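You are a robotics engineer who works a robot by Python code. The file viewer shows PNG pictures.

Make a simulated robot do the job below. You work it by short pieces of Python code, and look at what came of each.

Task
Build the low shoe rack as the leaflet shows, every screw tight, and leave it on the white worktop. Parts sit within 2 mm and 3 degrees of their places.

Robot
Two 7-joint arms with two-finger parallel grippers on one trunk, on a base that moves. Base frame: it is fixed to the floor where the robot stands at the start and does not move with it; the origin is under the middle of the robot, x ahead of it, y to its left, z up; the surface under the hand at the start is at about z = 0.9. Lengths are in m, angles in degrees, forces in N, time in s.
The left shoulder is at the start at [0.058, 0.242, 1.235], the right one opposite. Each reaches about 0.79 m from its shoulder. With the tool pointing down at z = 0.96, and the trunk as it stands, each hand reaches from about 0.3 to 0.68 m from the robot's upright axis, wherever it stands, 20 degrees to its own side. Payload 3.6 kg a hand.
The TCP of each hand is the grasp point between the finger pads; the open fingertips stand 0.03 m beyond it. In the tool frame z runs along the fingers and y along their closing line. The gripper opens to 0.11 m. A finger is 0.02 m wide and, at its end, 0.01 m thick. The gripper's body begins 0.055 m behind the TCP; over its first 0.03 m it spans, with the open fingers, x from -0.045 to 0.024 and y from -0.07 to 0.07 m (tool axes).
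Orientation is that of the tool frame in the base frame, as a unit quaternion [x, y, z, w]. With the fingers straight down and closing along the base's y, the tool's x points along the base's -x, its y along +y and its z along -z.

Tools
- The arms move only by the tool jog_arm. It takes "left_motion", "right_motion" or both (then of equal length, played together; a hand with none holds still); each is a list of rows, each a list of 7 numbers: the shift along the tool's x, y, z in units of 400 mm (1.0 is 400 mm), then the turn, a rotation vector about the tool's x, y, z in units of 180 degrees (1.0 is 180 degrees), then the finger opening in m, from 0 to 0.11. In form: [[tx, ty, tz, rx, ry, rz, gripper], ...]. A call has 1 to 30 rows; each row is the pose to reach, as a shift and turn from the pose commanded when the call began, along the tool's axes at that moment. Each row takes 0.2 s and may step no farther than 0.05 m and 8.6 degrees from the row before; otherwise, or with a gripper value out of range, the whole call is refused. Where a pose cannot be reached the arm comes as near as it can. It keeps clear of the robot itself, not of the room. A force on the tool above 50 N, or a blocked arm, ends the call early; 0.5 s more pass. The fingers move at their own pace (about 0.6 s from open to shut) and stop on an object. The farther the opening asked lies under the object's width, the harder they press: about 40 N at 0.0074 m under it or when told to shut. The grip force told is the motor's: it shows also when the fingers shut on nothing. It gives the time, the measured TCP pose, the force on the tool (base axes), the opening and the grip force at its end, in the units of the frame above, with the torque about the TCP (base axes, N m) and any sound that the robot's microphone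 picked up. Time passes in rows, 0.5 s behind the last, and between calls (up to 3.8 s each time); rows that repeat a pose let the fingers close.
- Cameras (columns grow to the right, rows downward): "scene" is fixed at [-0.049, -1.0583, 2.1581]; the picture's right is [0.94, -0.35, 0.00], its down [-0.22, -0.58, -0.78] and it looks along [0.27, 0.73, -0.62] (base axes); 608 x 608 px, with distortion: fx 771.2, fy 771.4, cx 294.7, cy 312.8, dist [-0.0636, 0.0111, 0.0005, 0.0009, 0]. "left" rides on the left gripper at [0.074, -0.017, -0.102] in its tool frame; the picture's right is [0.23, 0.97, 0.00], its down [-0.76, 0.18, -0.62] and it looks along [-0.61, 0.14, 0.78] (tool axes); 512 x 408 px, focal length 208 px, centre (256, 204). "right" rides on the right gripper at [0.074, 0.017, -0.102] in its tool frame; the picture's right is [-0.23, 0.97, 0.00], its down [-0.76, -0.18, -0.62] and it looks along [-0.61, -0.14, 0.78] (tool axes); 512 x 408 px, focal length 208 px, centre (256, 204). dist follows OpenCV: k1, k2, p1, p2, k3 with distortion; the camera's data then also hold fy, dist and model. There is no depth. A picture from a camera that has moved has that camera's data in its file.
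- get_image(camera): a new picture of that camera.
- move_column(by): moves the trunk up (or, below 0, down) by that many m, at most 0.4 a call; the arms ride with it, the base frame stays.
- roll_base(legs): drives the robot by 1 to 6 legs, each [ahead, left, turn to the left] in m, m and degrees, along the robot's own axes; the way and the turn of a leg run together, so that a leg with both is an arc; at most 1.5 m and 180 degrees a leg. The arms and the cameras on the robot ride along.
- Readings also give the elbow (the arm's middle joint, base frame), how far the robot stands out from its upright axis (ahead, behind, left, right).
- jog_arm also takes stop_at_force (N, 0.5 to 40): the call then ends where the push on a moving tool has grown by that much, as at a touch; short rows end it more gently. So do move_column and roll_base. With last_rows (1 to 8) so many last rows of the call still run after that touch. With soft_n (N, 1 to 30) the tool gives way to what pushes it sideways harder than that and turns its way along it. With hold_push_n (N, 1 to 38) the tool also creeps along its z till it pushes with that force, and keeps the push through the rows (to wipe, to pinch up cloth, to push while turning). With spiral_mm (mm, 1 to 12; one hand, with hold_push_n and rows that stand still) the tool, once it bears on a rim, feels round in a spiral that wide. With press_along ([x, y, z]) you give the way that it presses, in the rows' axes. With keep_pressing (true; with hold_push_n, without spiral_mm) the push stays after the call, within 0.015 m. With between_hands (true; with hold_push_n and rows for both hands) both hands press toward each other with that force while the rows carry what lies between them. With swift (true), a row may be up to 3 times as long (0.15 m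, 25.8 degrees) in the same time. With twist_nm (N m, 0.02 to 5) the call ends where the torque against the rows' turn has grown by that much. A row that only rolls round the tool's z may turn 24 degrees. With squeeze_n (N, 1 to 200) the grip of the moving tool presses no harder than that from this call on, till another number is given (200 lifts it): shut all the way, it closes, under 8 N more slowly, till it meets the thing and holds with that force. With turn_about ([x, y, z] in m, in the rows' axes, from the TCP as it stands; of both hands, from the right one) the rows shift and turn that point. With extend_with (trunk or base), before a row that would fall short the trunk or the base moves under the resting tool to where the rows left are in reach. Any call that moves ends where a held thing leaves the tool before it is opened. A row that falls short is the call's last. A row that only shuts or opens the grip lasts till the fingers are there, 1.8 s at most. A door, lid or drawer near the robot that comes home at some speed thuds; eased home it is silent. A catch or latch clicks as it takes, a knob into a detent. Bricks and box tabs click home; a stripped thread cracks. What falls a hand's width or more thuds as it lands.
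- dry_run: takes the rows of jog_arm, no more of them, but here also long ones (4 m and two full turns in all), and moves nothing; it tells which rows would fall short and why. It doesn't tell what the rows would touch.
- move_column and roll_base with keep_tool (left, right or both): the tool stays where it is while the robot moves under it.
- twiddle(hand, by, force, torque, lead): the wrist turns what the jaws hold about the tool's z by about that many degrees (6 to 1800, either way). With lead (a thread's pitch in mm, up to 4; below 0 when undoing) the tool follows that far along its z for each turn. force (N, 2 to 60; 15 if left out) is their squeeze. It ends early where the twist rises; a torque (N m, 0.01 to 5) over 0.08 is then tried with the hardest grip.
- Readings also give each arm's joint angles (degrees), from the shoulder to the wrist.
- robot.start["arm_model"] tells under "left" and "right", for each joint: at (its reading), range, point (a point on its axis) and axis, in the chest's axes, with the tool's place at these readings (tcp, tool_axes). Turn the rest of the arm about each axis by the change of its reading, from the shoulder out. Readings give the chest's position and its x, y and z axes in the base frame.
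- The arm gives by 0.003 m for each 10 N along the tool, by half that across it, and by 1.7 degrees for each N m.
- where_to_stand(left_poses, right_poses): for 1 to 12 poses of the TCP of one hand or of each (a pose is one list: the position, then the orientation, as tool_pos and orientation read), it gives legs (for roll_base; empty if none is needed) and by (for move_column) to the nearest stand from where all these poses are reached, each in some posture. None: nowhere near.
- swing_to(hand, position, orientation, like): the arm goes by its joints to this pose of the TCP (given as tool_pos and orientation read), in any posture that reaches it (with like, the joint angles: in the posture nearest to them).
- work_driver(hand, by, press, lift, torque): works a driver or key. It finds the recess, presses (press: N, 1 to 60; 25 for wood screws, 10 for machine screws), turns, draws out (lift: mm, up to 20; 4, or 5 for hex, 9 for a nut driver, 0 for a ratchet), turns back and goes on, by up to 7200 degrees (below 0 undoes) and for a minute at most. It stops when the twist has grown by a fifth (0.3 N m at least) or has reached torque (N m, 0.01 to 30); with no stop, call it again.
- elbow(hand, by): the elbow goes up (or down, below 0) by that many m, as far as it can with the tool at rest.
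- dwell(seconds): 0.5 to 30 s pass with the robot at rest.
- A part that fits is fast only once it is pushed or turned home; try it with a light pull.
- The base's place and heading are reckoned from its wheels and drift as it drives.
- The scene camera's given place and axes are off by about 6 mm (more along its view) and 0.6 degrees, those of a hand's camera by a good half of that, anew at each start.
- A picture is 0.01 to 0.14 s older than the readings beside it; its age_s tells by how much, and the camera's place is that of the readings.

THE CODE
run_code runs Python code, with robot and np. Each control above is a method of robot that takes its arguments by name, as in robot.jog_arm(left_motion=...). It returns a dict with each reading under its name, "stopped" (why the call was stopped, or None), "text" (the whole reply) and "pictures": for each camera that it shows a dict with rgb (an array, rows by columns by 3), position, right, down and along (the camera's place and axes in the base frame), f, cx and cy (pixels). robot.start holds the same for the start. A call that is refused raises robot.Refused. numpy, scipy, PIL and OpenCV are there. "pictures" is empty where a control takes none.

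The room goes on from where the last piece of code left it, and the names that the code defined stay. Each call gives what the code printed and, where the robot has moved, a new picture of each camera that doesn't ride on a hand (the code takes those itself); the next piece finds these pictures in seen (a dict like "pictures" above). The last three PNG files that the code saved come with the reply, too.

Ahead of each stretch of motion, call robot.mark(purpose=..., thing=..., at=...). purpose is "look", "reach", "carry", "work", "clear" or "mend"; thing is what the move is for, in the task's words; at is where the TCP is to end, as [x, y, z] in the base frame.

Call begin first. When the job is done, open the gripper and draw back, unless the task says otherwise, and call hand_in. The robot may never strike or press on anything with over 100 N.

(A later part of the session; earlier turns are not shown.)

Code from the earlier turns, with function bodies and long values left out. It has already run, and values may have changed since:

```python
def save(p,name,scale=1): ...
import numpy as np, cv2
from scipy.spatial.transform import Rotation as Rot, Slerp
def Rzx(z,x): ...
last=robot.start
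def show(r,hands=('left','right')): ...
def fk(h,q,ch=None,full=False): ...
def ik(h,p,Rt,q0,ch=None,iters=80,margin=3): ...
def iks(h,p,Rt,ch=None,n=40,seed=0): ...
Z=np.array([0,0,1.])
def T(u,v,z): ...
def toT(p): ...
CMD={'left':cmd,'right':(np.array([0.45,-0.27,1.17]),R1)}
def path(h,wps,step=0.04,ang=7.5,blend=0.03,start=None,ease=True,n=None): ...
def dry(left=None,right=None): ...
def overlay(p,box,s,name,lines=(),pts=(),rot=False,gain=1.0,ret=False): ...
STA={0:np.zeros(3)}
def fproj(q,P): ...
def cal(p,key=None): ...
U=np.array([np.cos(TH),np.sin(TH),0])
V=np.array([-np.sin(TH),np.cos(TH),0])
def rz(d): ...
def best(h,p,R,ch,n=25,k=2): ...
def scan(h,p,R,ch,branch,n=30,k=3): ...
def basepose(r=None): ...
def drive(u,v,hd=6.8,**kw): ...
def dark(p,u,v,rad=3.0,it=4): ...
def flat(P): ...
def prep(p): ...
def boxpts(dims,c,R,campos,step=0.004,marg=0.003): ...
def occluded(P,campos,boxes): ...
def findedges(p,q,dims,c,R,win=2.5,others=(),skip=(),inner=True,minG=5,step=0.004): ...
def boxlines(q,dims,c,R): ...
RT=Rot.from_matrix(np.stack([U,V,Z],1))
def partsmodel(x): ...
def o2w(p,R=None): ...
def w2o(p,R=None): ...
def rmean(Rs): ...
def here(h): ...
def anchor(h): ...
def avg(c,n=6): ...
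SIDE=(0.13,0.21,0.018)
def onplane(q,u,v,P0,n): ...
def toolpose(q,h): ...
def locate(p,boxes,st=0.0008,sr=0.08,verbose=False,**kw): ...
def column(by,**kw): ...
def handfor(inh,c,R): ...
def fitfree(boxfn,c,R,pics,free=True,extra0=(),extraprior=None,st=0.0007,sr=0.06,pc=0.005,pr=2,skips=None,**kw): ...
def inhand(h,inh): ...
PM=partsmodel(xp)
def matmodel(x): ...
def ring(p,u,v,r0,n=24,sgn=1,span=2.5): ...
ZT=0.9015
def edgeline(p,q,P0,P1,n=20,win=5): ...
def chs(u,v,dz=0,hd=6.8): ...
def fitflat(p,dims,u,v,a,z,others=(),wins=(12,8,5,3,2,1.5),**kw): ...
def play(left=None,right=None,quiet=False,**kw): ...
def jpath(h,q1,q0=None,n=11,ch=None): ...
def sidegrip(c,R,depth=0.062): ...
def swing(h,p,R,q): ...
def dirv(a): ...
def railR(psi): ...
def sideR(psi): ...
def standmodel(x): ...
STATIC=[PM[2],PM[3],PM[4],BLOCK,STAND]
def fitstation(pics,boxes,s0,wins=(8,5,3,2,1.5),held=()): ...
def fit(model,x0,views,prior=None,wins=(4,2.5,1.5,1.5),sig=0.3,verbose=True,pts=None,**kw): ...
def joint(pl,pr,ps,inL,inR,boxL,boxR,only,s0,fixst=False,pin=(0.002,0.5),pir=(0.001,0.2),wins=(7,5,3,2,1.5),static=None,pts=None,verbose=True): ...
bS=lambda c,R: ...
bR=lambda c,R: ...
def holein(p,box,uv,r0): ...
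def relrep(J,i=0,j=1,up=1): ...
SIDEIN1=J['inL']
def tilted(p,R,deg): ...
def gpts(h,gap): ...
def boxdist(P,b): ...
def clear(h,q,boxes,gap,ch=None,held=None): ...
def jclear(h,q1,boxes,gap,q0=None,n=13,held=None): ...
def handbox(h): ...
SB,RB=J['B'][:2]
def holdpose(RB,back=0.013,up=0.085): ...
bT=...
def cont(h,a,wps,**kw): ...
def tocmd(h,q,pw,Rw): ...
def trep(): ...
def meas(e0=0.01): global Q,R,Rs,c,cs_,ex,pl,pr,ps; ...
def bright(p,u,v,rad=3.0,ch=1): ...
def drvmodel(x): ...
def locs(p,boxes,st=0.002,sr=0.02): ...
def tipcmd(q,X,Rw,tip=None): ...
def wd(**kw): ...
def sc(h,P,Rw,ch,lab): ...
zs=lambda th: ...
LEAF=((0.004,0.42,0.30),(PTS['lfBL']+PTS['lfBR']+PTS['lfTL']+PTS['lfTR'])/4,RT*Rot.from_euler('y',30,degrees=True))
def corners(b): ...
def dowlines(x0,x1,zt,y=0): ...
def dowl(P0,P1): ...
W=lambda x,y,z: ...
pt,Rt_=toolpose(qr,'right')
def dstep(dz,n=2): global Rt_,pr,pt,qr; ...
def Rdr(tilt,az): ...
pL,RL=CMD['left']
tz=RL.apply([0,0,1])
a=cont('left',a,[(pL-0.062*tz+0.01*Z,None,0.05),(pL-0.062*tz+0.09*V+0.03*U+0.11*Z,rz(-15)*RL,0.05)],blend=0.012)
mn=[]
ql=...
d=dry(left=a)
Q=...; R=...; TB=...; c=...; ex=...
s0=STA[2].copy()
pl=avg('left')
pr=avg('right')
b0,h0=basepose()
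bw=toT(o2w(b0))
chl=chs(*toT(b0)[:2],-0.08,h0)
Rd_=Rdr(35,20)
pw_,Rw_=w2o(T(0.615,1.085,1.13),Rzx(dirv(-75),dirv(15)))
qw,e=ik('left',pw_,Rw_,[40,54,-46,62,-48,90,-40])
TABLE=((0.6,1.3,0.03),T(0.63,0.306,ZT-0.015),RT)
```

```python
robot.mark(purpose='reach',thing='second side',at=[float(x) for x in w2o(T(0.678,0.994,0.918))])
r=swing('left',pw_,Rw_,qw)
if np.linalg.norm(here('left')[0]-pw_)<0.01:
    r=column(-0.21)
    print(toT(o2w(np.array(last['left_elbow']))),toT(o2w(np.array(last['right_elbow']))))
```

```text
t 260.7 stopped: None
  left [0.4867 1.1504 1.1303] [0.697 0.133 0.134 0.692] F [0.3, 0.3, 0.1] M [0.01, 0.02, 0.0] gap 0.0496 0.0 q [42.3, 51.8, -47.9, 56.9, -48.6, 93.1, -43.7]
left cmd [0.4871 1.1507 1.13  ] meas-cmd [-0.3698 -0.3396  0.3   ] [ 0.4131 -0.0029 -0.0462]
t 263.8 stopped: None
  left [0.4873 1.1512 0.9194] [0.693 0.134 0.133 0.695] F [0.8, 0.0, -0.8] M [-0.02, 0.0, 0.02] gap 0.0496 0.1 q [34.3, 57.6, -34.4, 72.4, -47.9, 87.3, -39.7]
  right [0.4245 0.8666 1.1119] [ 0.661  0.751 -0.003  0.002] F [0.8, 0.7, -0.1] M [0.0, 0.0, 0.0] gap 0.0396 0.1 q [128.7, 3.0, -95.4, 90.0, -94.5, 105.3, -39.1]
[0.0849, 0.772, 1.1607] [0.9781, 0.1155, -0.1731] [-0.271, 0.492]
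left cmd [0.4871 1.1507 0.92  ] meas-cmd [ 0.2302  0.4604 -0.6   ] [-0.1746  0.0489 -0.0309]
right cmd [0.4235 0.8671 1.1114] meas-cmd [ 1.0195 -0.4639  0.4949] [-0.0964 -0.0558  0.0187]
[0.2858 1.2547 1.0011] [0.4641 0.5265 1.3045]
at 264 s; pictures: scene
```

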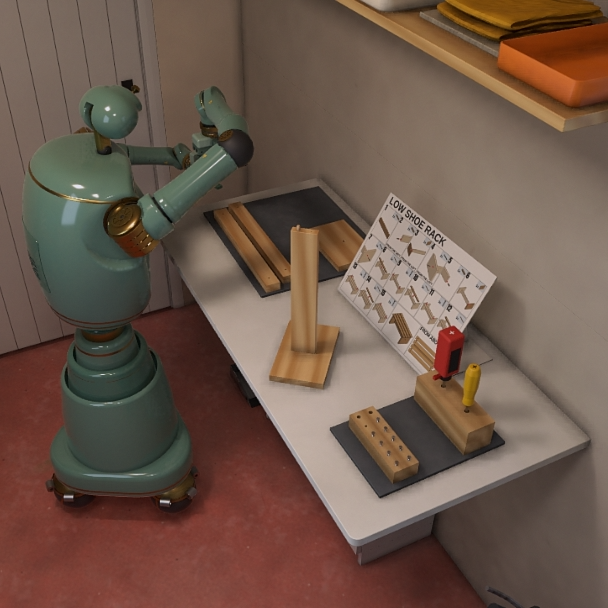

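```python
cB0,RB0=PM[2][1],PM[2][2]
cB1,RB1=T(0.704,0.923,cB0[2]),sideR(1.0)
Rd_=Rdr(35,20); edge=np.array([-0.010,0,0.030])
k0=cB0+RB0.apply([-0.008,-0.054,0.009])
pr0,Rr0=w2o(k0+0.005*Z-Rd_.apply(edge),Rd_)
p0,R0=CMD['right']
ar=path('right',[(pr0+0.05*Z-0.02*U+0.03*V,Slerp([0,1],Rot.concatenate([R0,Rr0]))(0.92),0.04),(pr0,Rr0,0.04)],step=0.045,blend=0.02)
pgL,RgL=w2o(*sidegrip(cB1,RB1)); print(toT(o2w(pgL)))
al=path('left',[(pgL,RgL,0.056)],n=8)
dry(left=al,right=ar)
q=last['right_joint angles']
for p_,R_,g in ar:
    q,e=ik('right',p_,R_,q); print(np.round(toT(o2w(p_)),3),np.round(q),round(e,4),np.round(clear('right',q,TB[:1]+[LEAF,STATIC[0],STATIC[1],STATIC[2]],g),3),np.round(toT(o2w(fk('right',q,None,True)[2][3])),2))
ql=last['left_joint angles']
for p_,R_,g in al:
    ql,e=ik('left',p_,R_,ql); print(np.round(ql),round(e,4),np.round(clear('left',ql,[TABLE],g),3))
```

```text
[0.6807 0.9956 0.9181]
every row is in reach
[0.532 0.794 1.106] [127.   7. -96.  92. -96. 103. -36.] 0.0 [0.239 0.344 0.26  0.142 0.143] [0.47 0.51 1.3 ]
[0.556 0.763 1.095] [125.  13. -97.  96. -99.  99. -30.] 0.0 [0.202 0.327 0.223 0.13  0.132] [0.47 0.47 1.29]
[0.58  0.733 1.085] [ 124.   20.  -98.   99. -101.   95.  -25.] 0.0 [0.167 0.313 0.188 0.119 0.12 ] [0.47 0.44 1.28]
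[0.605 0.702 1.075] [ 122.   25.  -99.  100. -104.   92.  -21.] 0.0 [0.137 0.287 0.156 0.11  0.108] [0.46 0.41 1.26]
[0.629 0.671 1.065] [ 120.   31.  -99.  101. -107.   88.  -17.] 0.0 [0.11  0.246 0.13  0.109 0.097] [0.46 0.38 1.25]
[0.654 0.641 1.054] [ 117.   35.  -99.  100. -109.   85.  -13.] 0.0 [0.088 0.206 0.109 0.116 0.089] [0.45 0.36 1.23]
[0.678 0.61  1.044] [ 115.   39.  -99.   99. -111.   81.  -10.] 0.0 [0.071 0.168 0.091 0.131 0.092] [0.44 0.34 1.22]
[0.702 0.58  1.034] [ 112.   42.  -99.   96. -113.   77.   -6.] 0.0 [0.059 0.13  0.077 0.137 0.104] [0.43 0.32 1.21]
[0.727 0.549 1.023] [ 110.   45.  -98.   93. -115.   72.   -3.] 0.0 [0.05  0.094 0.064 0.139 0.115] [0.43 0.31 1.19]
[0.75  0.519 1.011] [ 106.   47.  -97.   89. -116.   67.    1.] 0.0 [0.045 0.06  0.052 0.146 0.111] [0.42 0.31 1.18]
[0.766 0.496 0.979] [ 102.   47.  -96.   85. -117.   61.    4.] 0.0 [0.043 0.029 0.021 0.144 0.097] [0.42 0.3  1.16]
[0.773 0.486 0.962] [  99.   47.  -96.   84. -117.   58.    5.] 0.0 [0.043 0.019 0.005 0.141 0.093] [0.42 0.3  1.15]
[ 37.  56. -36.  71. -50.  89. -40.] 0.0 [0.09]
[ 40.  53. -38.  68. -52.  91. -40.] 0.0 [0.078]
[ 44.  51. -40.  65. -55.  93. -40.] 0.0 [0.065]
[ 47.  48. -42.  62. -57.  95. -41.] 0.0001 [0.053]
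[ 50.  45. -44.  58. -59.  98. -42.] 0.0001 [0.04]
[ 53.  42. -46.  54. -62. 101. -43.] 0.0001 [0.027]
[ 57.  39. -48.  49. -64. 104. -45.] 0.0001 [0.015]
[ 58.  37. -49.  47. -65. 106. -47.] 0.0001 [0.009]
at 264 s; pictures: scene
```

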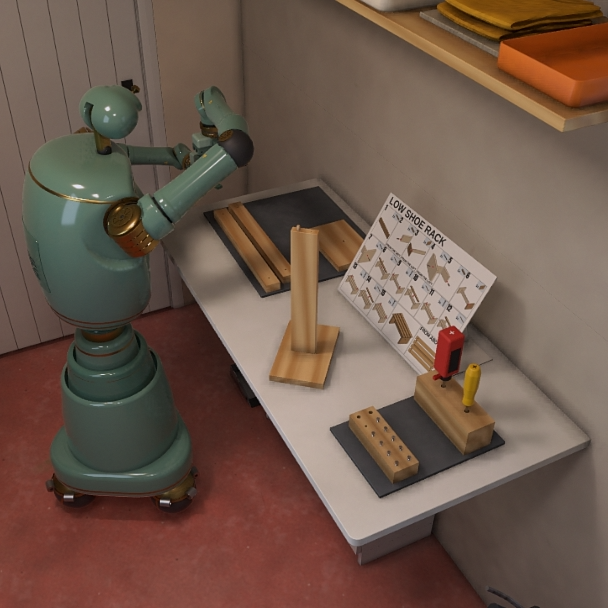

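```python
Rd_=Rdr(35,17); k0=cB0+RB0.apply([-0.008,-0.048,0.009])
pr0,Rr0=w2o(k0+0.005*Z-Rd_.apply(edge),Rd_)
ar=path('right',[(pr0+0.05*Z-0.02*U+0.03*V,Slerp([0,1],Rot.concatenate([R0,Rr0]))(0.92),0.04),(pr0,Rr0,0.04)],step=0.045,blend=0.02)
robot.mark(purpose='reach',thing='second side',at=[float(x) for x in pr0])
r=play(left=al,right=ar)
pl=avg('left'); pr=avg('right'); ps=avg('scene')
ql_=cal(pl); qr=cal(pr)
overlay(pr,(0,0,512,408),2,'r.png',lines=boxlines(qr,*STATIC[0]))
overlay(pl,(0,0,512,408),2,'l.png',lines=boxlines(ql_,SIDE,cB1,RB1)+[fproj(ql_,np.array([T(u_,0.956,ZT) for u_ in np.linspace(0.5,0.9,20)]))])
```

```text
t 267.4 stopped: None
  left [0.5611 1.0697 0.9172] [0.705 0.05  0.05  0.705] F [0.7, -0.2, -0.2] M [0.01, 0.0, 0.0] gap 0.0559 0.1 q [57.4, 38.0, -48.2, 49.1, -64.3, 104.4, -45.1]
  right [0.7162 0.5827 0.9641] [ 0.933  0.199  0.295 -0.061] F [0.5, -0.4, -0.1] M [-0.01, 0.01, -0.06] gap 0.0396 0.1 q [99.1, 46.4, -95.4, 84.4, -121.5, 60.5, 10.5]
  | left joints allow a turn about the tool's z of: [130.0, -230.0]
  | right joints allow a turn about the tool's z of: [190.0, -190.0]
left cmd [0.5629 1.0698 0.9181] meas-cmd [-1.8329 -0.0667 -0.9406] [-0.     -0.      0.3054]
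right cmd [0.7139 0.5812 0.9625] meas-cmd [2.307  1.4621 1.6491] [-0.1679 -0.1276  0.2077]
at 267 s; pictures: scene, r.png, l.png
```

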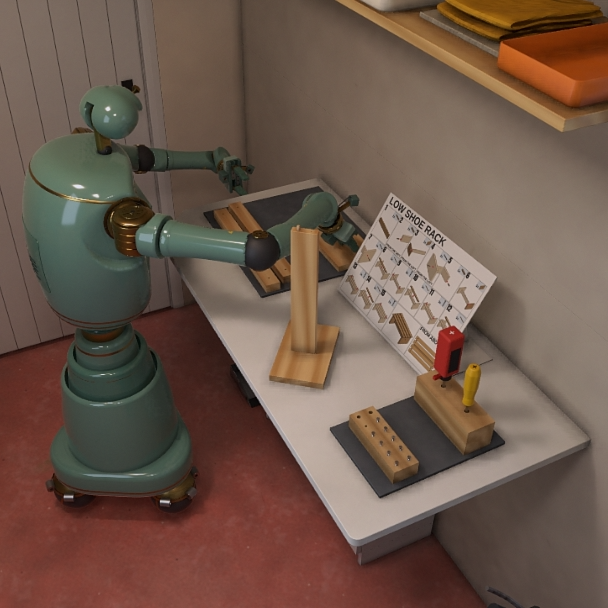

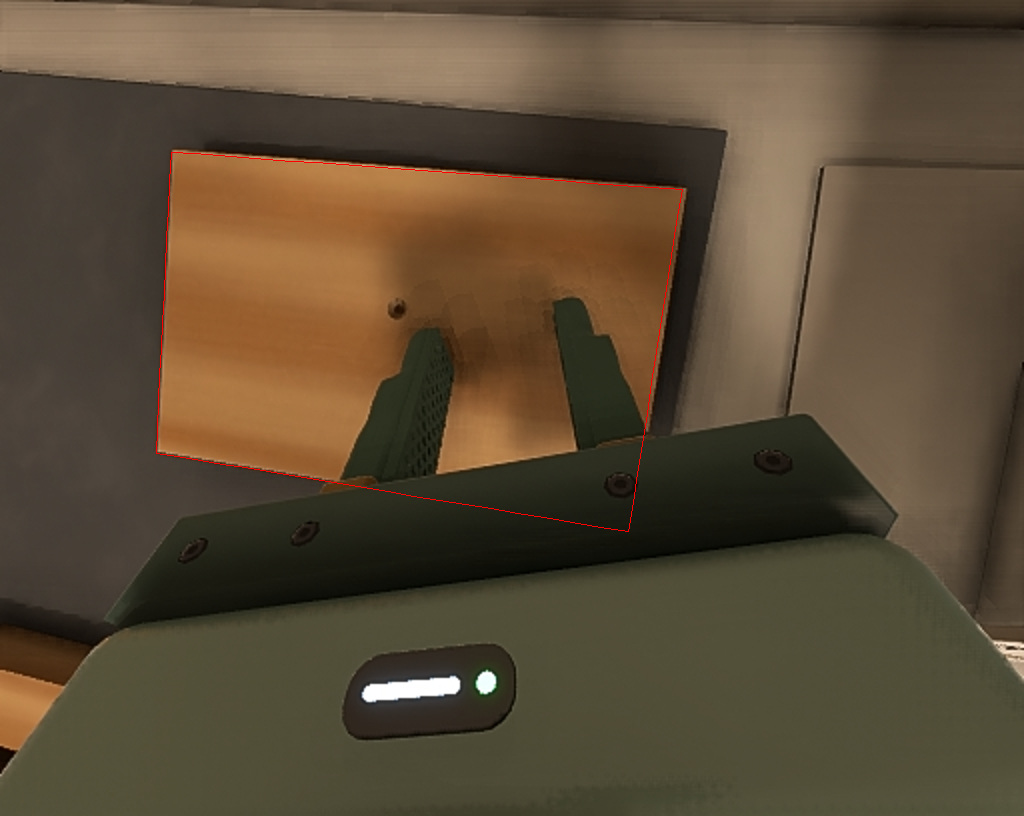

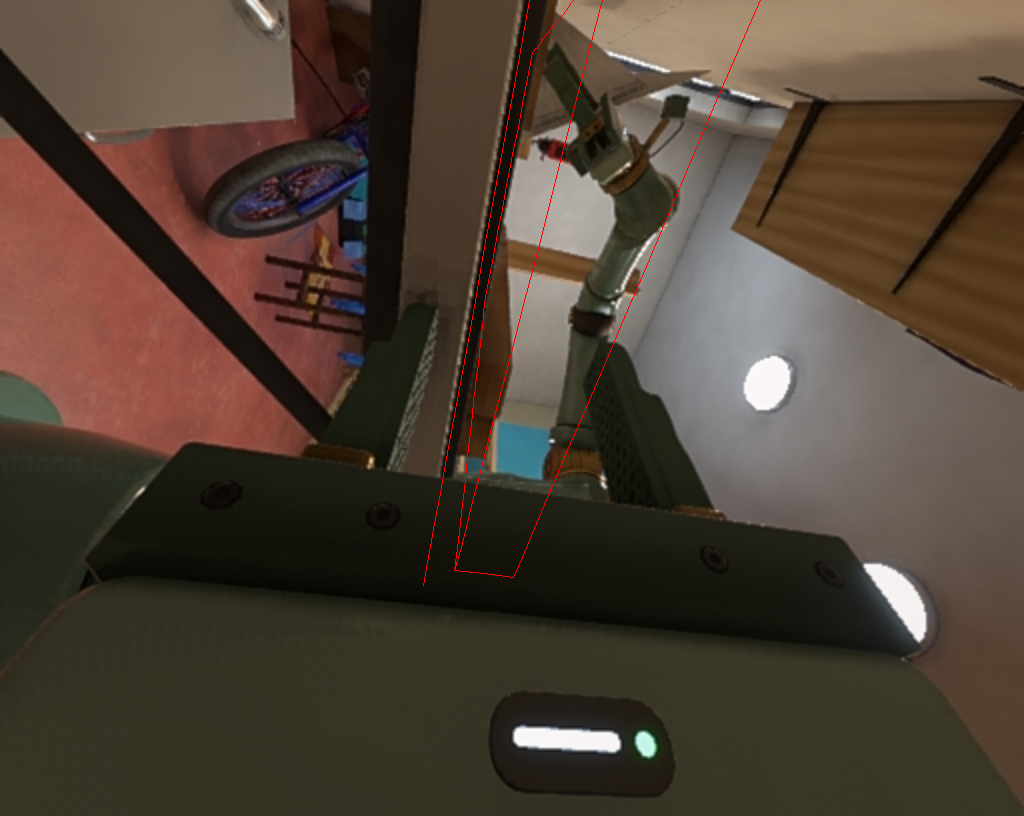

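```python
p0,R0=CMD['right']; pw,Rw=o2w(p0,R0); Dm=RB1*RB0.inv()
p1,R1=w2o(cB1+Dm.apply(pw-cB0)+0.003*V,Dm*Rw)
a=[(p0,R0,0.04)]*5; a=cont('right',a,[(p1,R1,0.04)],step=0.024)
print(len(a)); d=dry(right=a)
q=last['right_joint angles']
for p_,R_,g in a[4::3]+a[-1:]:
    q,e=ik('right',p_-0.006*Z,R_,q); print(np.round(q),round(e,4),np.round(clear('right',q,[STATIC[1],STATIC[2]]+handbox('left'),g),3))
if 'every row' in d['text']:
    robot.mark(purpose='work',thing='second side (slide it over the edge)',at=[float(x) for x in p1])
    r=play(right=a,hold_push_n=12,press_along=[float(x) for x in R0.inv().apply(-Z)],keep_pressing=True)
    pl=avg('left'); pr=avg('right'); ps=avg('scene'); ql_=cal(pl); qr=cal(pr)
    overlay(pr,(0,0,512,408),2,'r.png',lines=boxlines(qr,SIDE,cB1,RB1))
    overlay(pl,(0,0,512,408),2,'l.png',lines=boxlines(ql_,SIDE,cB1,RB1))
```

```text
23
every row is in reach
[  98.   47.  -95.   85. -122.   60.   11.] 0.0001 [0.138 0.092 0.497 0.541 0.415]
[  99.   42.  -97.   89. -129.   62.   21.] 0.0001 [0.125 0.079 0.439 0.485 0.357]
[ 100.   35.  -98.   92. -135.   66.   31.] 0.0001 [0.11  0.064 0.371 0.419 0.289]
[ 100.   26.  -98.   92. -139.   71.   38.] 0.0001 [0.095 0.052 0.304 0.355 0.222]
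[ 100.   16.  -98.   89. -142.   74.   43.] 0.0001 [0.079 0.044 0.237 0.294 0.156]
[ 100.    5.  -98.   82. -143.   77.   46.] 0.0002 [0.065 0.042 0.17  0.233 0.093]
[ 100.   -4.  -98.   74. -143.   78.   46.] 0.0001 [0.069 0.043 0.116 0.18  0.052]
[ 100.   -4.  -98.   74. -143.   78.   46.] 0.0001 [0.069 0.043 0.116 0.18  0.052]
  CMD re-estimated
t 272.5 stopped: None
  right [0.5878 0.9494 0.9592] [ 0.929  0.209  0.297 -0.068] F [1.4, -4.0, 12.5] M [-0.05, -0.14, -0.06] gap 0.0396 0.0 q [98.3, -4.0, -96.4, 74.1, -145.4, 79.8, 45.4]
  | right joints allow a turn about the tool's z of: [140.0, -240.0]
right cmd [0.5873 0.95   0.9543] meas-cmd [ 0.5416 -0.5777  4.8804] [ 0.3242 -0.3839 -0.515 ]
at 272 s; pictures: scene, r.png, l.png
```

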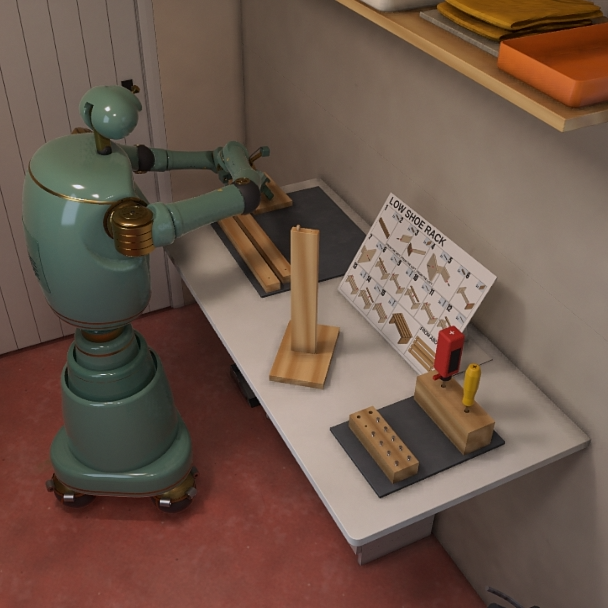

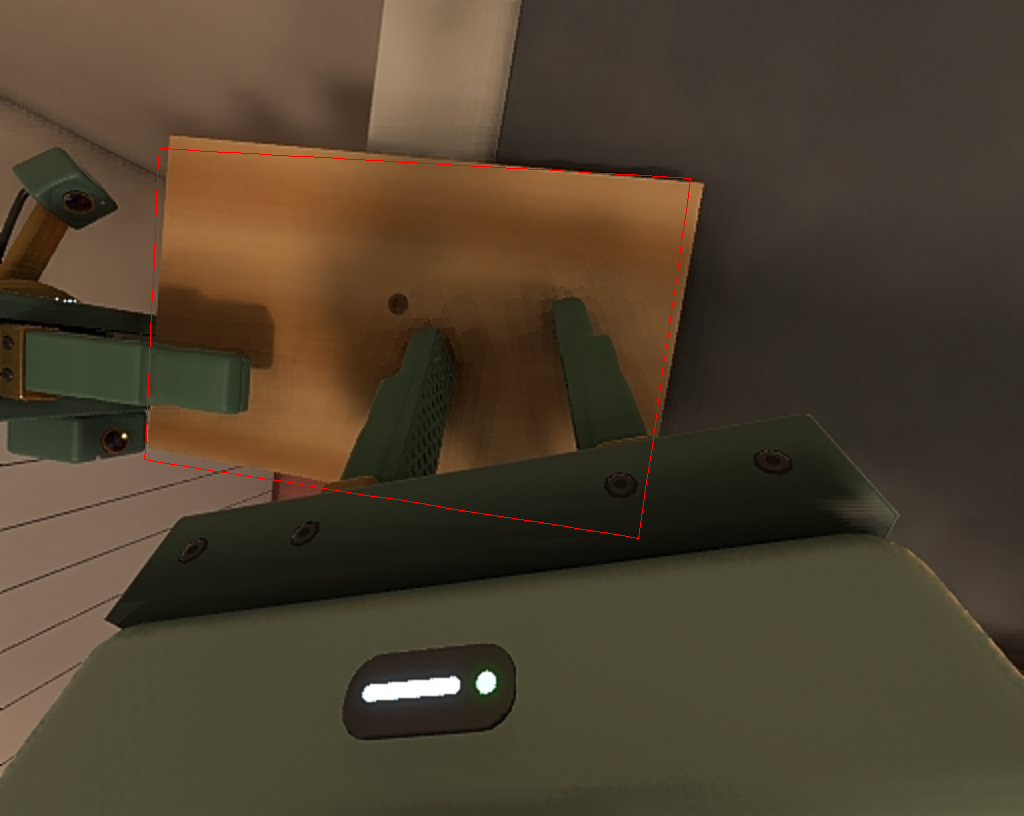

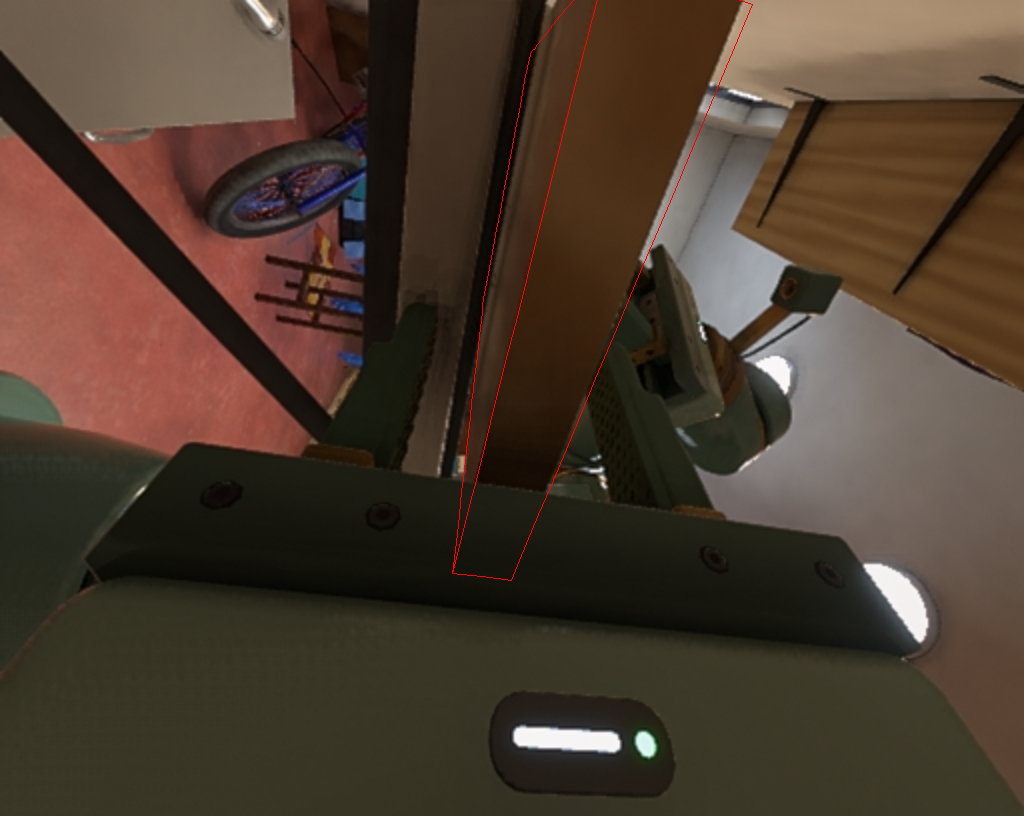

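```python
cB,RB,_,Q=fitfree(bS,cB1-0.004*V,rz(-1.5)*RB1,[(pl,[0]),(pr,[0]),(ps,[0])],wins=(8,5,3,2,1.5),st=0.001)
pt,Rt_=toolpose(Q[0],'left'); inh=(Rt_.inv().apply(cB-pt),Rt_.inv()*RB); print(toT(cB),np.degrees((RT.inv()*RB).as_rotvec()),inh[0]*1000,np.degrees((inh[1]*SIDEIN1[1].inv()).as_rotvec()),SIDEIN1[0])
print('hole',RB.inv().apply(onplane(Q[1],*ring(pr,199.2,152,5)[0],cB+0.009*Z,Z)-cB))
print(inh[1].as_matrix())
```

```text
Traceback (most recent call last):
  File "code139", line 1, in <module>
    cB,RB,_,Q=fitfree(bS,cB1-0.004*V,rz(-1.5)*RB1,[(pl,[0]),(pr,[0]),(ps,[0])],wins=(8,5,3,2,1.5),st=0.001)
              ~~~~~~~^^^^^^^^^^^^^^^^^^^^^^^^^^^^^^^^^^^^^^^^^^^^^^^^^^^^^^^^^^^^^^^^^^^^^^^^^^^^^^^^^^^^^^
  File "code37", line 18, in fitfree
    x,sd=fit(model,np.r_[np.zeros(6),extra0,np.zeros(6*n)],views,prior=prior,**kw)
         ~~~^^^^^^^^^^^^^^^^^^^^^^^^^^^^^^^^^^^^^^^^^^^^^^^^^^^^^^^^^^^^^^^^^^^^^^
  File "code68", line 7, in fit
    B_=model(x); data=[]; fs=0.8*max(1,win/1.5)**1.5
  File "code37", line 5, in model
    def model(x): return boxfn(c+x[:3],Rot.from_rotvec(x[3:6])*R,x[6:6+ne])
                         ~~~~~^^^^^^^^^^^^^^^^^^^^^^^^^^^^^^^^^^^^^^^^^^^^^
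TypeError: <lambda>() takes 2 positional arguments but 3 were given
at 272 s; pictures: none, as the robot has not moved
```

```python
bS3=lambda c,R,e=None:[(SIDE,c,R)]
cB,RB,_,Q=fitfree(bS3,cB1-0.004*V,rz(-1.5)*RB1,[(pl,[0]),(pr,[0]),(ps,[0])],wins=(8,5,3,2,1.5),st=0.001)
pt,Rt_=toolpose(Q[0],'left'); inh=(Rt_.inv().apply(cB-pt),Rt_.inv()*RB); print(toT(cB),np.degrees((RT.inv()*RB).as_rotvec()),inh[0]*1000,np.degrees((inh[1]*SIDEIN1[1].inv()).as_rotvec()),SIDEIN1[0])
print('hole',RB.inv().apply(onplane(Q[1],*ring(pr,199.2,152,5)[0],cB+0.009*Z,Z)-cB))
print(inh[1].as_matrix())
```

```text
view 0 box 0 e0:32:-0.19 e2:13:+0.17 e3:15:-0.01 e4:32:-0.83 e6:21:+0.71
  view 1 box 0 e1:21:-0.05 e3:19:+0.06 e5:19:-0.25 e7:52:+0.08
  view 2 box 0 e0:32:-0.03 e1:30:-0.55 e3:1:+0.25 e7:37:-0.05 e8:3:+1.16 e9:2:+0.03 e10:4:-0.03
 shift(uvz) [2.2271 1.712  0.9058] rot [-0.759  -0.3071 -0.6205] extra [] sd [0.82 0.79 0.7 ] [0.1  0.13 0.12]
   pn [-0.75 -0.14 -0.43] [ 0.022 -0.001 -0.013]
   pn [ 0.63 -0.11  0.15] [-0.014 -0.007  0.003]
   pn [0.15 0.66 0.97] [ 0.01  -0.003  0.   ]
[0.7062 0.9207 0.919 ] [-0.7577 -0.3104 -1.1205] [23.9705  0.5775 74.4248] [-0.712  -2.6764  0.3444] [0.0244 0.0004 0.0767]
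hole [ 0.0105 -0.001   0.0089]
[[ 0.9991  0.0421 -0.003 ]
 [ 0.0036 -0.0127  0.9999]
 [ 0.042  -0.999  -0.0129]]
at 272 s; pictures: none, as the robot has not moved
```

```python
robot.mark(purpose='reach',thing='second side',at=[float(x) for x in CMD['left'][0]])
pL,RL=CMD['left']; r=play(left=[(pL,RL,0.0)]*2); show(last,['right'])
C=T(0.480,0.184,0)
for (bu,bv,dz) in ((0.105,0.22,0.13),(0.105,0.22,0.09),(0.105,0.26,0.11)):
    ch=chs(bu,bv,dz); print('base',bu,bv,dz)
    t_=dirv(-41); n_=dirv(49); print(' B',scan('left',C+1.275*Z+0.073*n_-0.0165*t_,Rzx(-n_,t_),ch,1,n=10,k=1))
    for z_ in (1.01,1.15):
        for a_ in (49,140,150): sc('right',C+z_*Z-0.013*dirv(a_),Rzx(dirv(a_),Z),ch,' C %.2f %d'%(z_,a_))
    for psi_ in (50,60):
        t_=dirv(psi_); print(' D',psi_,scan('left',C+1.091*Z+0.013*t_,Rzx(-t_,Z),ch,1,n=10,k=1))
    print(' screw',scan('right',C+0.015*dirv(55)+1.51*Z,Rzx(-Z,U),ch,1,n=14,k=1),'stand',scan('right',T(0.6665,-0.1215,1.083),Rzx(-Z,U),ch,1,n=14,k=1))
```

```text
t 273.2 stopped: None
  left [0.561  1.0694 0.9172] [0.705 0.047 0.048 0.706] F [-0.2, 0.2, 0.1] M [0.39, 0.0, 0.11] gap 0.018 39.4 q [57.8, 37.6, -48.6, 48.1, -64.7, 105.5, -46.0]
  | left joints allow a turn about the tool's z of: [130.0, -230.0]
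left cmd [0.5629 1.0698 0.9181] meas-cmd [-1.9329 -0.3667 -0.9406] [-0.0753 -0.0864 -0.1045]
t 273.2 stopped: None
  right [0.5871 0.9504 0.9578] [ 0.929  0.21   0.297 -0.069] F [0.8, -2.7, 11.4] M [-0.08, -0.12, -0.12] gap 0.0396 0.2 q [98.3, -4.0, -96.3, 74.2, -145.4, 79.7, 45.4]
  | left joints allow a turn about the tool's z of: [130.0, -230.0]
base 0.105 0.22 0.13
 B 50 [ 76  27 -80  74 -46 103 -34] el[0.42 0.58 1.29]
 C 1.01 49 + 39 [ -12   16  -25  104  -75   25 -111] el[ 0.09 -0.1   1.07]    - 17 [  62   34 -130  104  -58  -72  -23] el[ 0.36 -0.18  1.21]
 C 1.01 140 + NONE    - NONE
 C 1.01 150 + NONE    - NONE
 C 1.15 49 + 5 [ -17  -17   -2  131 -140   72  -86] el[0.07 0.07 1.08]    - 13 [ 33  50 -75 131 -44 -31 -79] el[ 0.26 -0.24  1.18]
 C 1.15 140 + 27 [  60   20  -72   61  -76  126 -144] el[ 0.4  -0.1   1.21]    - 22 [  79   19 -112   61 -142 -117  100] el[ 0.43 -0.1   1.29]
 C 1.15 150 + 7 [  66   13  -82   49  -85  146 -165] el[ 0.42 -0.06  1.23]    - 24 [  77   12 -109   49 -133 -139  115] el[ 0.44 -0.06  1.28]
 D 50 32 [  53   12  -71   55  -71  109 -139] el[0.39 0.5  1.18]
 D 60 41 [  47   18  -64   68  -68   92 -127] el[0.36 0.54 1.16]
 screw 3 [ 128    7  -77   68 -131  161    1] el[ 0.39 -0.03  1.56] stand 30 [  76   40  -79   62 -133  103  -11] el[ 0.39 -0.2   1.3 ]
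base 0.105 0.22 0.09
 B 52 [ 85  30 -86  79 -37  99 -32] el[0.43 0.59 1.29]
 C 1.01 49 + 5 [ -19  -18    3  114 -124   69 -109] el[0.06 0.07 1.04]    - 30 [  9  40 -56 114 -99 -14 -48] el[ 0.19 -0.2   1.07]
 C 1.01 140 + NONE    - 28 [  69    9 -119   38 -133 -131   98] el[ 0.43 -0.04  1.18]
 C 1.01 150 + NONE    - NONE
 C 1.15 49 + 6 [ -14  -13   -6  138 -146   71  -74] el[0.09 0.05 1.03]    - 6 [   4   33  -35  138   26  -28 -163] el[ 0.17 -0.18  1.06]
 C 1.15 140 + 37 [  61   23  -68   70  -72  121 -134] el[ 0.4  -0.12  1.18]    - 18 [  83   24 -108   70 -146 -112  103] el[ 0.44 -0.12  1.27]
 C 1.15 150 + 21 [  67   17  -76   60  -80  139 -151] el[ 0.43 -0.09  1.2 ]    - 25 [  82   17 -105   60 -139 -131  115] el[ 0.45 -0.09  1.26]
 D 50 39 [  55   16  -68   66  -69  103 -129] el[0.39 0.52 1.14]
 D 60 44 [  48   22  -63   77  -66   87 -119] el[0.37 0.55 1.12]
 screw 4 [ 139    5  -87   59 -121  160   -5] el[ 0.36 -0.02  1.55] stand 23 [  78   42  -72   67 -141  113  -14] el[ 0.39 -0.21  1.27]
base 0.105 0.26 0.11
 B 46 [ 83  23 -88  74 -36  96 -33] el[0.44 0.6  1.3 ]
 C 1.01 49 + 34 [ -13   24  -23  110  -70   25 -108] el[ 0.09 -0.1   1.06]    - 15 [  66   41 -132  110  -63  -70  -21] el[ 0.36 -0.17  1.22]
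 C 1.01 140 + NONE    - 16 [  65    8 -120   27 -123 -147  106] el[0.41 0.   1.19]
 C 1.01 150 + NONE    - NONE
 C 1.15 49 + 8 [ -14  -11    3  135 -137   75  -80] el[0.08 0.08 1.04]    - 8 [ 31  59 -70 135 -47 -27 -74] el[ 0.24 -0.24  1.19]
 C 1.15 140 + 28 [  60   27  -69   68  -77  129 -143] el[ 0.39 -0.1   1.2 ]    - 21 [  82   27 -111   68 -142 -119  103] el[ 0.43 -0.1   1.28]
 C 1.15 150 + 10 [  67   21  -79   58  -86  147 -162] el[ 0.42 -0.07  1.22]    - 25 [  80   20 -108   58 -134 -139  116] el[ 0.44 -0.06  1.27]
 D 50 31 [  55    9  -71   56  -69  103 -133] el[0.4  0.52 1.16]
 D 60 37 [  49   15  -65   69  -66   86 -121] el[0.37 0.55 1.14]
 screw 3 [ 134   13  -82   70 -126  160   -3] el[ 0.37 -0.03  1.55] stand 28 [  78   43  -76   61 -135  107  -17] el[ 0.38 -0.18  1.29]
at 273 s; pictures: scene
```

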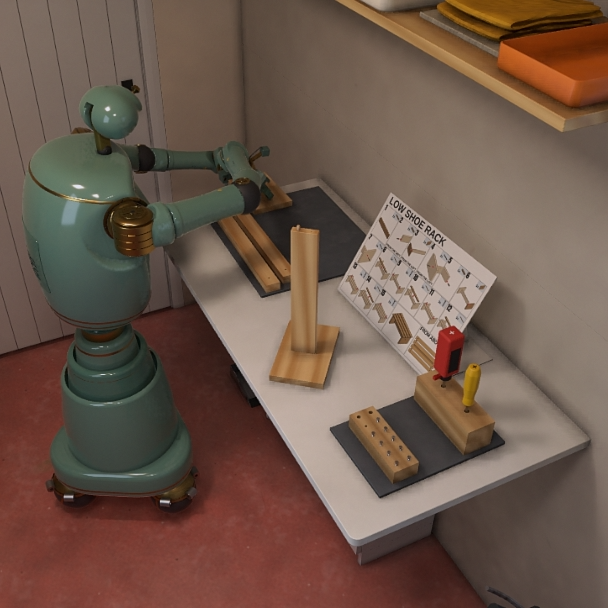

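```python
pl=avg('left'); pr=avg('right'); ps=avg('scene')
cB,RB,_,Q=fitfree(bS3,cB,RB,[(pl,[0]),(pr,[0]),(ps,[0])],wins=(4,3,2,1.5),st=0.001,verbose=False)
pt,Rt_=toolpose(Q[0],'left'); SIDEIN2=(Rt_.inv().apply(cB-pt),Rt_.inv()*RB); print(SIDEIN2[0]*1000,SIDEIN2[1].as_matrix())
p0,R0=CMD['right']; pk,Rk=w2o(T(0.345,0.40,1.01),Rzx(dirv(70),Z))
sl=Slerp([0,1],Rot.concatenate([R0,Rk]))
ar=path('right',[(p0+0.045*Z-0.02*U-0.03*V,sl(0.03),0.04),(w2o(T(0.50,0.62,1.04)),sl(0.55),0.06),(pk,Rk,0.085)],step=0.045,blend=0.02)
pL,RL=CMD['left']
al=[(pL,RL,0.0)]*3; al=cont('left',al,[(pL+0.03*Z,None),(pL+0.085*Z-0.035*U,None)],n=len(ar)-5)
d=dry(left=al,right=ar)
q=last['right_joint angles']
for i,(p_,R_,g) in enumerate(ar):
    q,e=ik('right',p_,R_,q); pa_,Ra_=o2w(*al[min(i,len(al)-1)][:2]); SB=(SIDE,pa_+Ra_.apply(SIDEIN2[0]),Ra_*SIDEIN2[1])
    print(np.round(toT(o2w(p_)),3),np.round(q),round(e,4),np.round(clear('right',q,TB[:1]+[SB,STATIC[1],STATIC[2],TABLE],g),3),np.round(toT(o2w(fk('right',q,None,True)[2][3])),2))
```

```text
shift(uvz) [ 1.321   0.628  -0.1389] rot [-0.0876  0.3016  0.1794] extra [] sd [0.84 0.88 0.7 ] [0.13 0.17 0.13]
   pn [-1.   -0.1   0.03] [ 0.017 -0.006 -0.015]
   pn [ 0.65 -0.02 -0.31] [-0.016 -0.003  0.   ]
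   pn [1.2  0.37 1.14] [ 0.011 -0.009 -0.009]
[27.764   1.662  73.7299] [[ 0.9994  0.0333 -0.0004]
 [ 0.0008 -0.0143  0.9999]
 [ 0.0333 -0.9993 -0.0143]]
right hand would fall short: row 7, 8, 9, 10, 11, 12, 13, 14, 15 (row 7: joint 4, 5 at its end (1 is at the shoulder); short by 0.016 m and 2.0 degrees; another posture of the arm reaches the last pose; with extend_with the robot looks for a place from which the rows are in reach)
[0.682 0.861 0.973] [ 100.   -1.  -96.   80. -145.   81.   46.] 0.0 [0.277 0.013 0.073 0.058 0.041] [0.5  0.55 1.15]
[0.664 0.835 1.   ] [ 103.    6.  -95.   91. -146.   83.   48.] 0.0001 [0.239 0.039 0.086 0.058 0.068] [0.5  0.51 1.17]
[0.638 0.801 1.007] [ 103.   16.  -94.  106. -151.   81.   52.] 0.0 [0.186 0.049 0.085 0.05  0.075] [0.5  0.45 1.17]
[0.612 0.767 1.013] [ 102.   26.  -94.  119. -155.   78.   55.] 0.0001 [0.134 0.064 0.071 0.054 0.081] [0.48 0.4  1.16]
[0.586 0.732 1.02 ] [ 100.   36.  -94.  130. -159.   74.   56.] 0.0001 [0.083 0.092 0.065 0.057 0.088] [0.46 0.35 1.16]
[0.559 0.698 1.026] [ 100.   47.  -94.  138. -159.   65.   56.] 0.0044 [0.042 0.126 0.071 0.065 0.097] [0.42 0.3  1.15]
[0.533 0.664 1.032] [ 122.   53. -121.  138. -159.   37.   73.] 0.0326 [0.042 0.144 0.075 0.066 0.098] [0.39 0.28 1.22]
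[0.507 0.629 1.038] [ 131.   64. -135.  138. -159.   15.   74.] 0.0514 [0.067 0.183 0.073 0.07  0.102] [0.33 0.24 1.22]
[0.482 0.594 1.036] [ 124.   79. -135.  138. -159.    1.   64.] 0.0588 [0.093 0.221 0.049 0.052 0.08 ] [0.27 0.21 1.17]
[0.456 0.558 1.032] [  20.   99.  -36.  138. -161.  -19.   69.] 0.051 [0.103 0.281 0.047 0.067 0.079] [0.21 0.2  1.19]
[0.431 0.523 1.027] [  34.  107.  -60.  138. -143.  -36.   52.] 0.0363 [0.099 0.327 0.054 0.087 0.074] [0.17 0.21 1.23]
[0.406 0.487 1.022] [  35.  115.  -71.  138. -137.  -51.   46.] 0.0146 [0.107 0.363 0.076 0.116 0.074] [0.15 0.22 1.26]
[0.381 0.452 1.017] [  35.  118.  -79.  135. -136.  -66.   46.] 0.0001 [0.111 0.398 0.095 0.141 0.069] [0.14 0.22 1.27]
[0.356 0.416 1.012] [  35.  118.  -84.  127. -135.  -82.   50.] 0.0001 [0.11  0.438 0.113 0.164 0.058] [0.14 0.22 1.27]
[0.345 0.4   1.01 ] [  35.  118.  -86.  123. -134.  -90.   52.] 0.0 [0.109 0.456 0.124 0.177 0.053] [0.14 0.22 1.26]
at 273 s; pictures: scene
```

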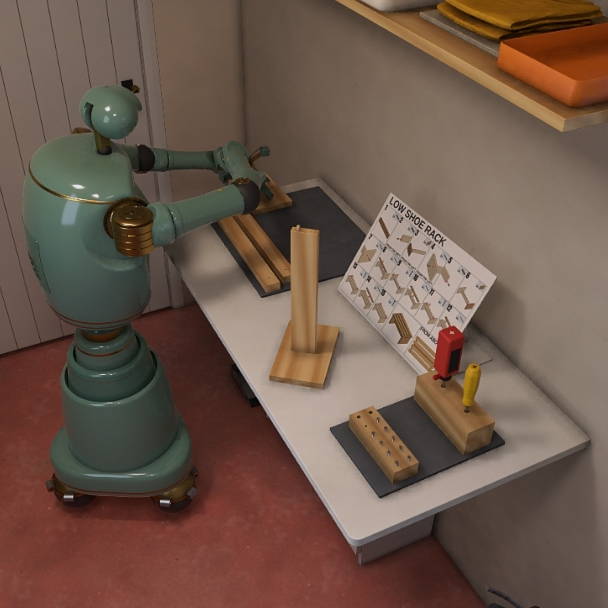

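```python
ar=path('right',[(p0+0.03*Z-0.012*U-0.01*V,None,0.04),(p0+0.05*Z-0.06*U-0.11*V,None,0.05)],step=0.035,blend=0.01)
al=[(pL,RL,0.0)]*2; al=cont('left',al,[(pL+0.03*Z,None),(pL+0.085*Z-0.04*U,None)],n=5)
d=dry(left=al,right=ar)
assert 'every row' in d['text']
robot.mark(purpose='carry',thing='second side',at=[float(x) for x in w2o(T(0.516,0.25,1.272))])
r=play(left=al,right=ar)
r=column(0.21)
anchor('right')
p0,R0=CMD['right']; pk,Rk=w2o(T(0.345,0.44,1.10),Rzx(dirv(62),Z))
sl=Slerp([0,1],Rot.concatenate([R0,Rk]))
ar=path('right',[(w2o(T(0.50,0.56,1.11)),sl(0.5),0.07),(pk,Rk,0.085)],step=0.045,blend=0.03)
d=dry(right=ar)
q=last['right_joint angles']
for i,(p_,R_,g) in enumerate(ar):
    q,e=ik('right',p_,R_,q)
    print(np.round(toT(o2w(p_)),3),np.round(q),round(e,4),np.round(clear('right',q,TB[:1]+[STATIC[1],TABLE],g),3),np.round(toT(o2w(fk('right',q,None,True)[2][3])),2))
```

```text
every row is in reach
t 275.1 stopped: None
  left [0.521  1.0656 1.0044] [0.707 0.049 0.046 0.704] F [1.0, 0.0, -2.8] M [0.14, 0.07, 0.03] gap 0.0179 39.5 q [51.9, 50.7, -40.6, 76.9, -56.6, 90.6, -25.3]
  right [0.5419 0.8387 1.0015] [ 0.93   0.212  0.293 -0.069] F [0.4, 0.3, 0.4] M [0.01, -0.03, 0.01] gap 0.0495 0.1 q [105.6, 17.7, -95.9, 107.3, -146.1, 88.1, 50.9]
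  | left joints allow a turn about the tool's z of: [150.0, -210.0]
  | right joints allow a turn about the tool's z of: [140.0, -270.0]
left cmd [0.5232 1.065  1.0031] meas-cmd [-2.2143  0.5695  1.2594] [ 0.226   0.2591 -0.1045]
right cmd [0.5407 0.8336 1.0043] meas-cmd [ 1.1951  5.0527 -2.8196] [ 0.2241  0.0771 -0.1554]
t 278.3 stopped: None
  left [0.5249 1.0647 1.2114] [0.705 0.046 0.048 0.706] F [0.0, 0.1, -2.9] M [0.18, 0.1, 0.02] gap 0.018 40.1 q [54.8, 42.4, -46.9, 58.6, -61.0, 99.5, -32.2]
  right [0.5414 0.8375 1.2107] [ 0.929  0.213  0.294 -0.068] F [-0.1, 0.0, 0.5] M [-0.05, 0.02, -0.01] gap 0.0495 0.1 q [94.1, 16.8, -92.4, 97.0, -145.2, 85.6, 42.0]
[0.0365, 0.7661, 1.3667] [0.9925, 0.1172, -0.0357] [-0.481, 0.282]
left cmd [0.5232 1.065  1.2131] meas-cmd [ 1.6857 -0.3305 -1.7406] [-0.0698 -0.1672 -0.1853]
right cmd [0.5407 0.8336 1.2143] meas-cmd [ 0.6951  3.8527 -3.6196] [ 0.1163 -0.0952 -0.0657]
right hand would fall short: row 4, 5, 6 (row 4: joint 5 at its end (1 is at the shoulder); short by 0.009 m and 1.0 degrees; another posture of the arm reaches the last pose; with extend_with the robot looks for a place from which the rows are in reach)
[0.62  0.748 1.202] [  92.   22.  -93.  104. -148.   83.   44.] 0.0 [0.18  0.245 0.27 ] [0.44 0.42 1.37]
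[0.599 0.714 1.185] [  88.   32.  -93.  114. -154.   77.   48.] 0.0001 [0.131 0.227 0.253] [0.42 0.38 1.35]
[0.577 0.681 1.169] [  84.   41.  -94.  123. -161.   70.   50.] 0.0001 [0.095 0.21  0.237] [0.39 0.33 1.33]
[0.556 0.648 1.153] [  73.   52.  -87.  128. -161.   61.   44.] 0.0097 [0.084 0.195 0.223] [0.35 0.29 1.3 ]
[0.535 0.614 1.137] [  27.   51.  -42.  132. -161.   63.   14.] 0.005 [0.155 0.176 0.206] [0.25 0.28 1.18]
[0.513 0.581 1.12 ] [  14.   60.  -36.  133. -155.   44.   15.] 0.0 [0.168 0.159 0.191] [0.2  0.25 1.2 ]
[0.488 0.551 1.11 ] [   2.   69.  -31.  132. -147.   22.   17.] 0.0 [0.165 0.151 0.183] [0.17 0.23 1.24]
[0.456 0.526 1.107] [ -16.   78.  -22.  131. -143.   -2.   22.] 0.0001 [0.159 0.15  0.176] [0.14 0.21 1.29]
[0.424 0.501 1.105] [ -49.   87.    0.  128. -130.  -26.   18.] 0.0002 [0.15  0.154 0.168] [0.15 0.2  1.33]
[0.392 0.476 1.103] [ -43.  100.  -20.  123. -115.  -55.   16.] 0.0001 [0.146 0.163 0.161] [0.19 0.21 1.38]
[0.359 0.451 1.101] [ -43.  100.  -26.  117. -118.  -72.   22.] 0.0 [0.147 0.177 0.149] [0.19 0.2  1.38]
[0.345 0.44  1.1  ] [ -43.   99.  -27.  114. -120.  -78.   25.] 0.0 [0.147 0.185 0.145] [0.18 0.2  1.37]
at 278 s; pictures: scene
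```

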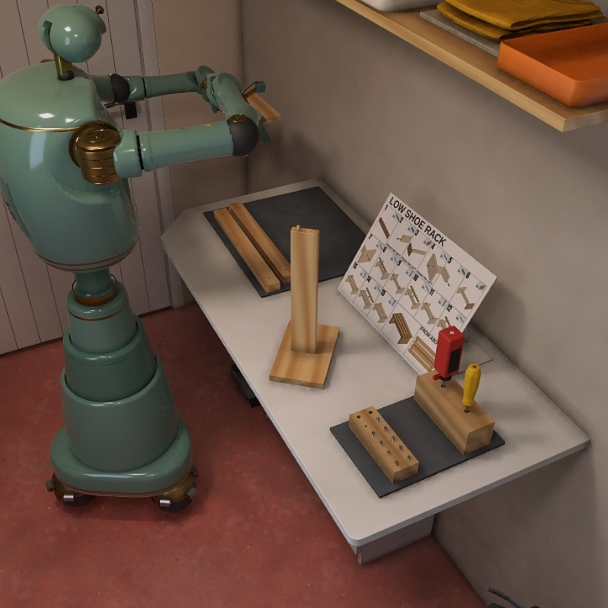

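```python
pk,Rk=w2o(T(0.335,0.50,1.11),Rzx(dirv(80),Z))
s=[x for x in iks('right',pk,Rk,None,n=30) if x[1][5]>0]
for m,q,e in s[:6]: print(int(m),np.round(q),np.round(toT(o2w(e)),2))
qk,e=ik('right',pk,Rk,[5,55,-25,115,-70,45,-100]); print(qk,e)
pa_,Ra_=o2w(*here('left')); SB=(SIDE,pa_+Ra_.apply(SIDEIN2[0]),Ra_*SIDEIN2[1])
jclear('right',qk,TB[:1]+[SB,STATIC[1],TABLE],0.05)
```

```text
26 [ -24.   15.   31.  117. -105.  122. -123.] [0.03 0.42 1.09]
26 [ -24.   15.   31.  117. -106.  123. -123.] [0.03 0.42 1.09]
26 [ -27.   20.   28.  117.  -98.  115. -121.] [0.02 0.39 1.1 ]
26 [ -30.   26.   25.  117.  -90.  107. -121.] [0.02 0.37 1.12]
26 [ -20.    9.   35.  117. -117.  135. -127.] [0.05 0.45 1.07]
26 [ -23.   13.   32.  117. -108.  126. -124.] [0.04 0.43 1.08]
[ -43.775    61.2391    7.9891  117.0251  -45.5979   72.1324 -137.4573] 2.457763878364319e-05
0.0 [0.6303 0.766  1.2117] z [ 0.5462  0.1875 -0.8164] wr [0.5264 0.7304 1.3669] [0.208 0.008 0.257 0.28 ]
0.08 [0.5899 0.768  1.1653] z [ 0.3098  0.3241 -0.8939] wr [0.531  0.7064 1.3352] [0.171 0.041 0.202 0.228]
0.17 [0.5509 0.7647 1.1333] z [ 0.0912  0.4652 -0.8806] wr [0.5336 0.6764 1.3007] [0.147 0.055 0.159 0.191]
0.25 [0.5162 0.7551 1.1121] z [-0.0823  0.6001 -0.7958] wr [0.5318 0.6411 1.2634] [0.136 0.068 0.134 0.166]
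0.33 [0.4864 0.7387 1.0982] z [-0.1956  0.7203 -0.6656] wr [0.5236 0.6018 1.2247] [0.136 0.1   0.121 0.151]
0.42 [0.4611 0.7157 1.0888] z [-0.2459  0.8199 -0.517 ] wr [0.5078 0.5598 1.187 ] [0.151 0.145 0.114 0.143]
0.5 [0.4387 0.687  1.0822] z [-0.2408  0.8963 -0.3725] wr [0.4845 0.5166 1.153 ] [0.164 0.195 0.1   0.125]
0.58 [0.418  0.6541 1.0782] z [-0.1939  0.9492 -0.2478] wr [0.4548 0.4737 1.1253] [0.165 0.247 0.098 0.113]
0.67 [0.398  0.6191 1.0772] z [-0.1214  0.9811 -0.1509] wr [0.421  0.4326 1.1058] [0.157 0.281 0.103 0.109]
0.75 [0.3788 0.5841 1.0797] z [-0.0385  0.9959 -0.0826] wr [0.386  0.3948 1.0954] [0.14  0.309 0.115 0.112]
0.83 [0.3611 0.5513 1.0863] z [ 0.043   0.9983 -0.0393] wr [0.3529 0.3616 1.0938] [0.127 0.337 0.131 0.123]
0.92 [0.3462 0.5228 1.0967] z [ 0.115   0.9933 -0.0143] wr [0.3243 0.334  1.0994] [0.126 0.362 0.15  0.137]
1.0 [0.335 0.5   1.11 ] z [ 0.1736  0.9849 -0.    ] wr [0.302  0.3128 1.11  ] [0.129 0.383 0.171 0.149]
at 278 s; pictures: none, as the robot has not moved
```

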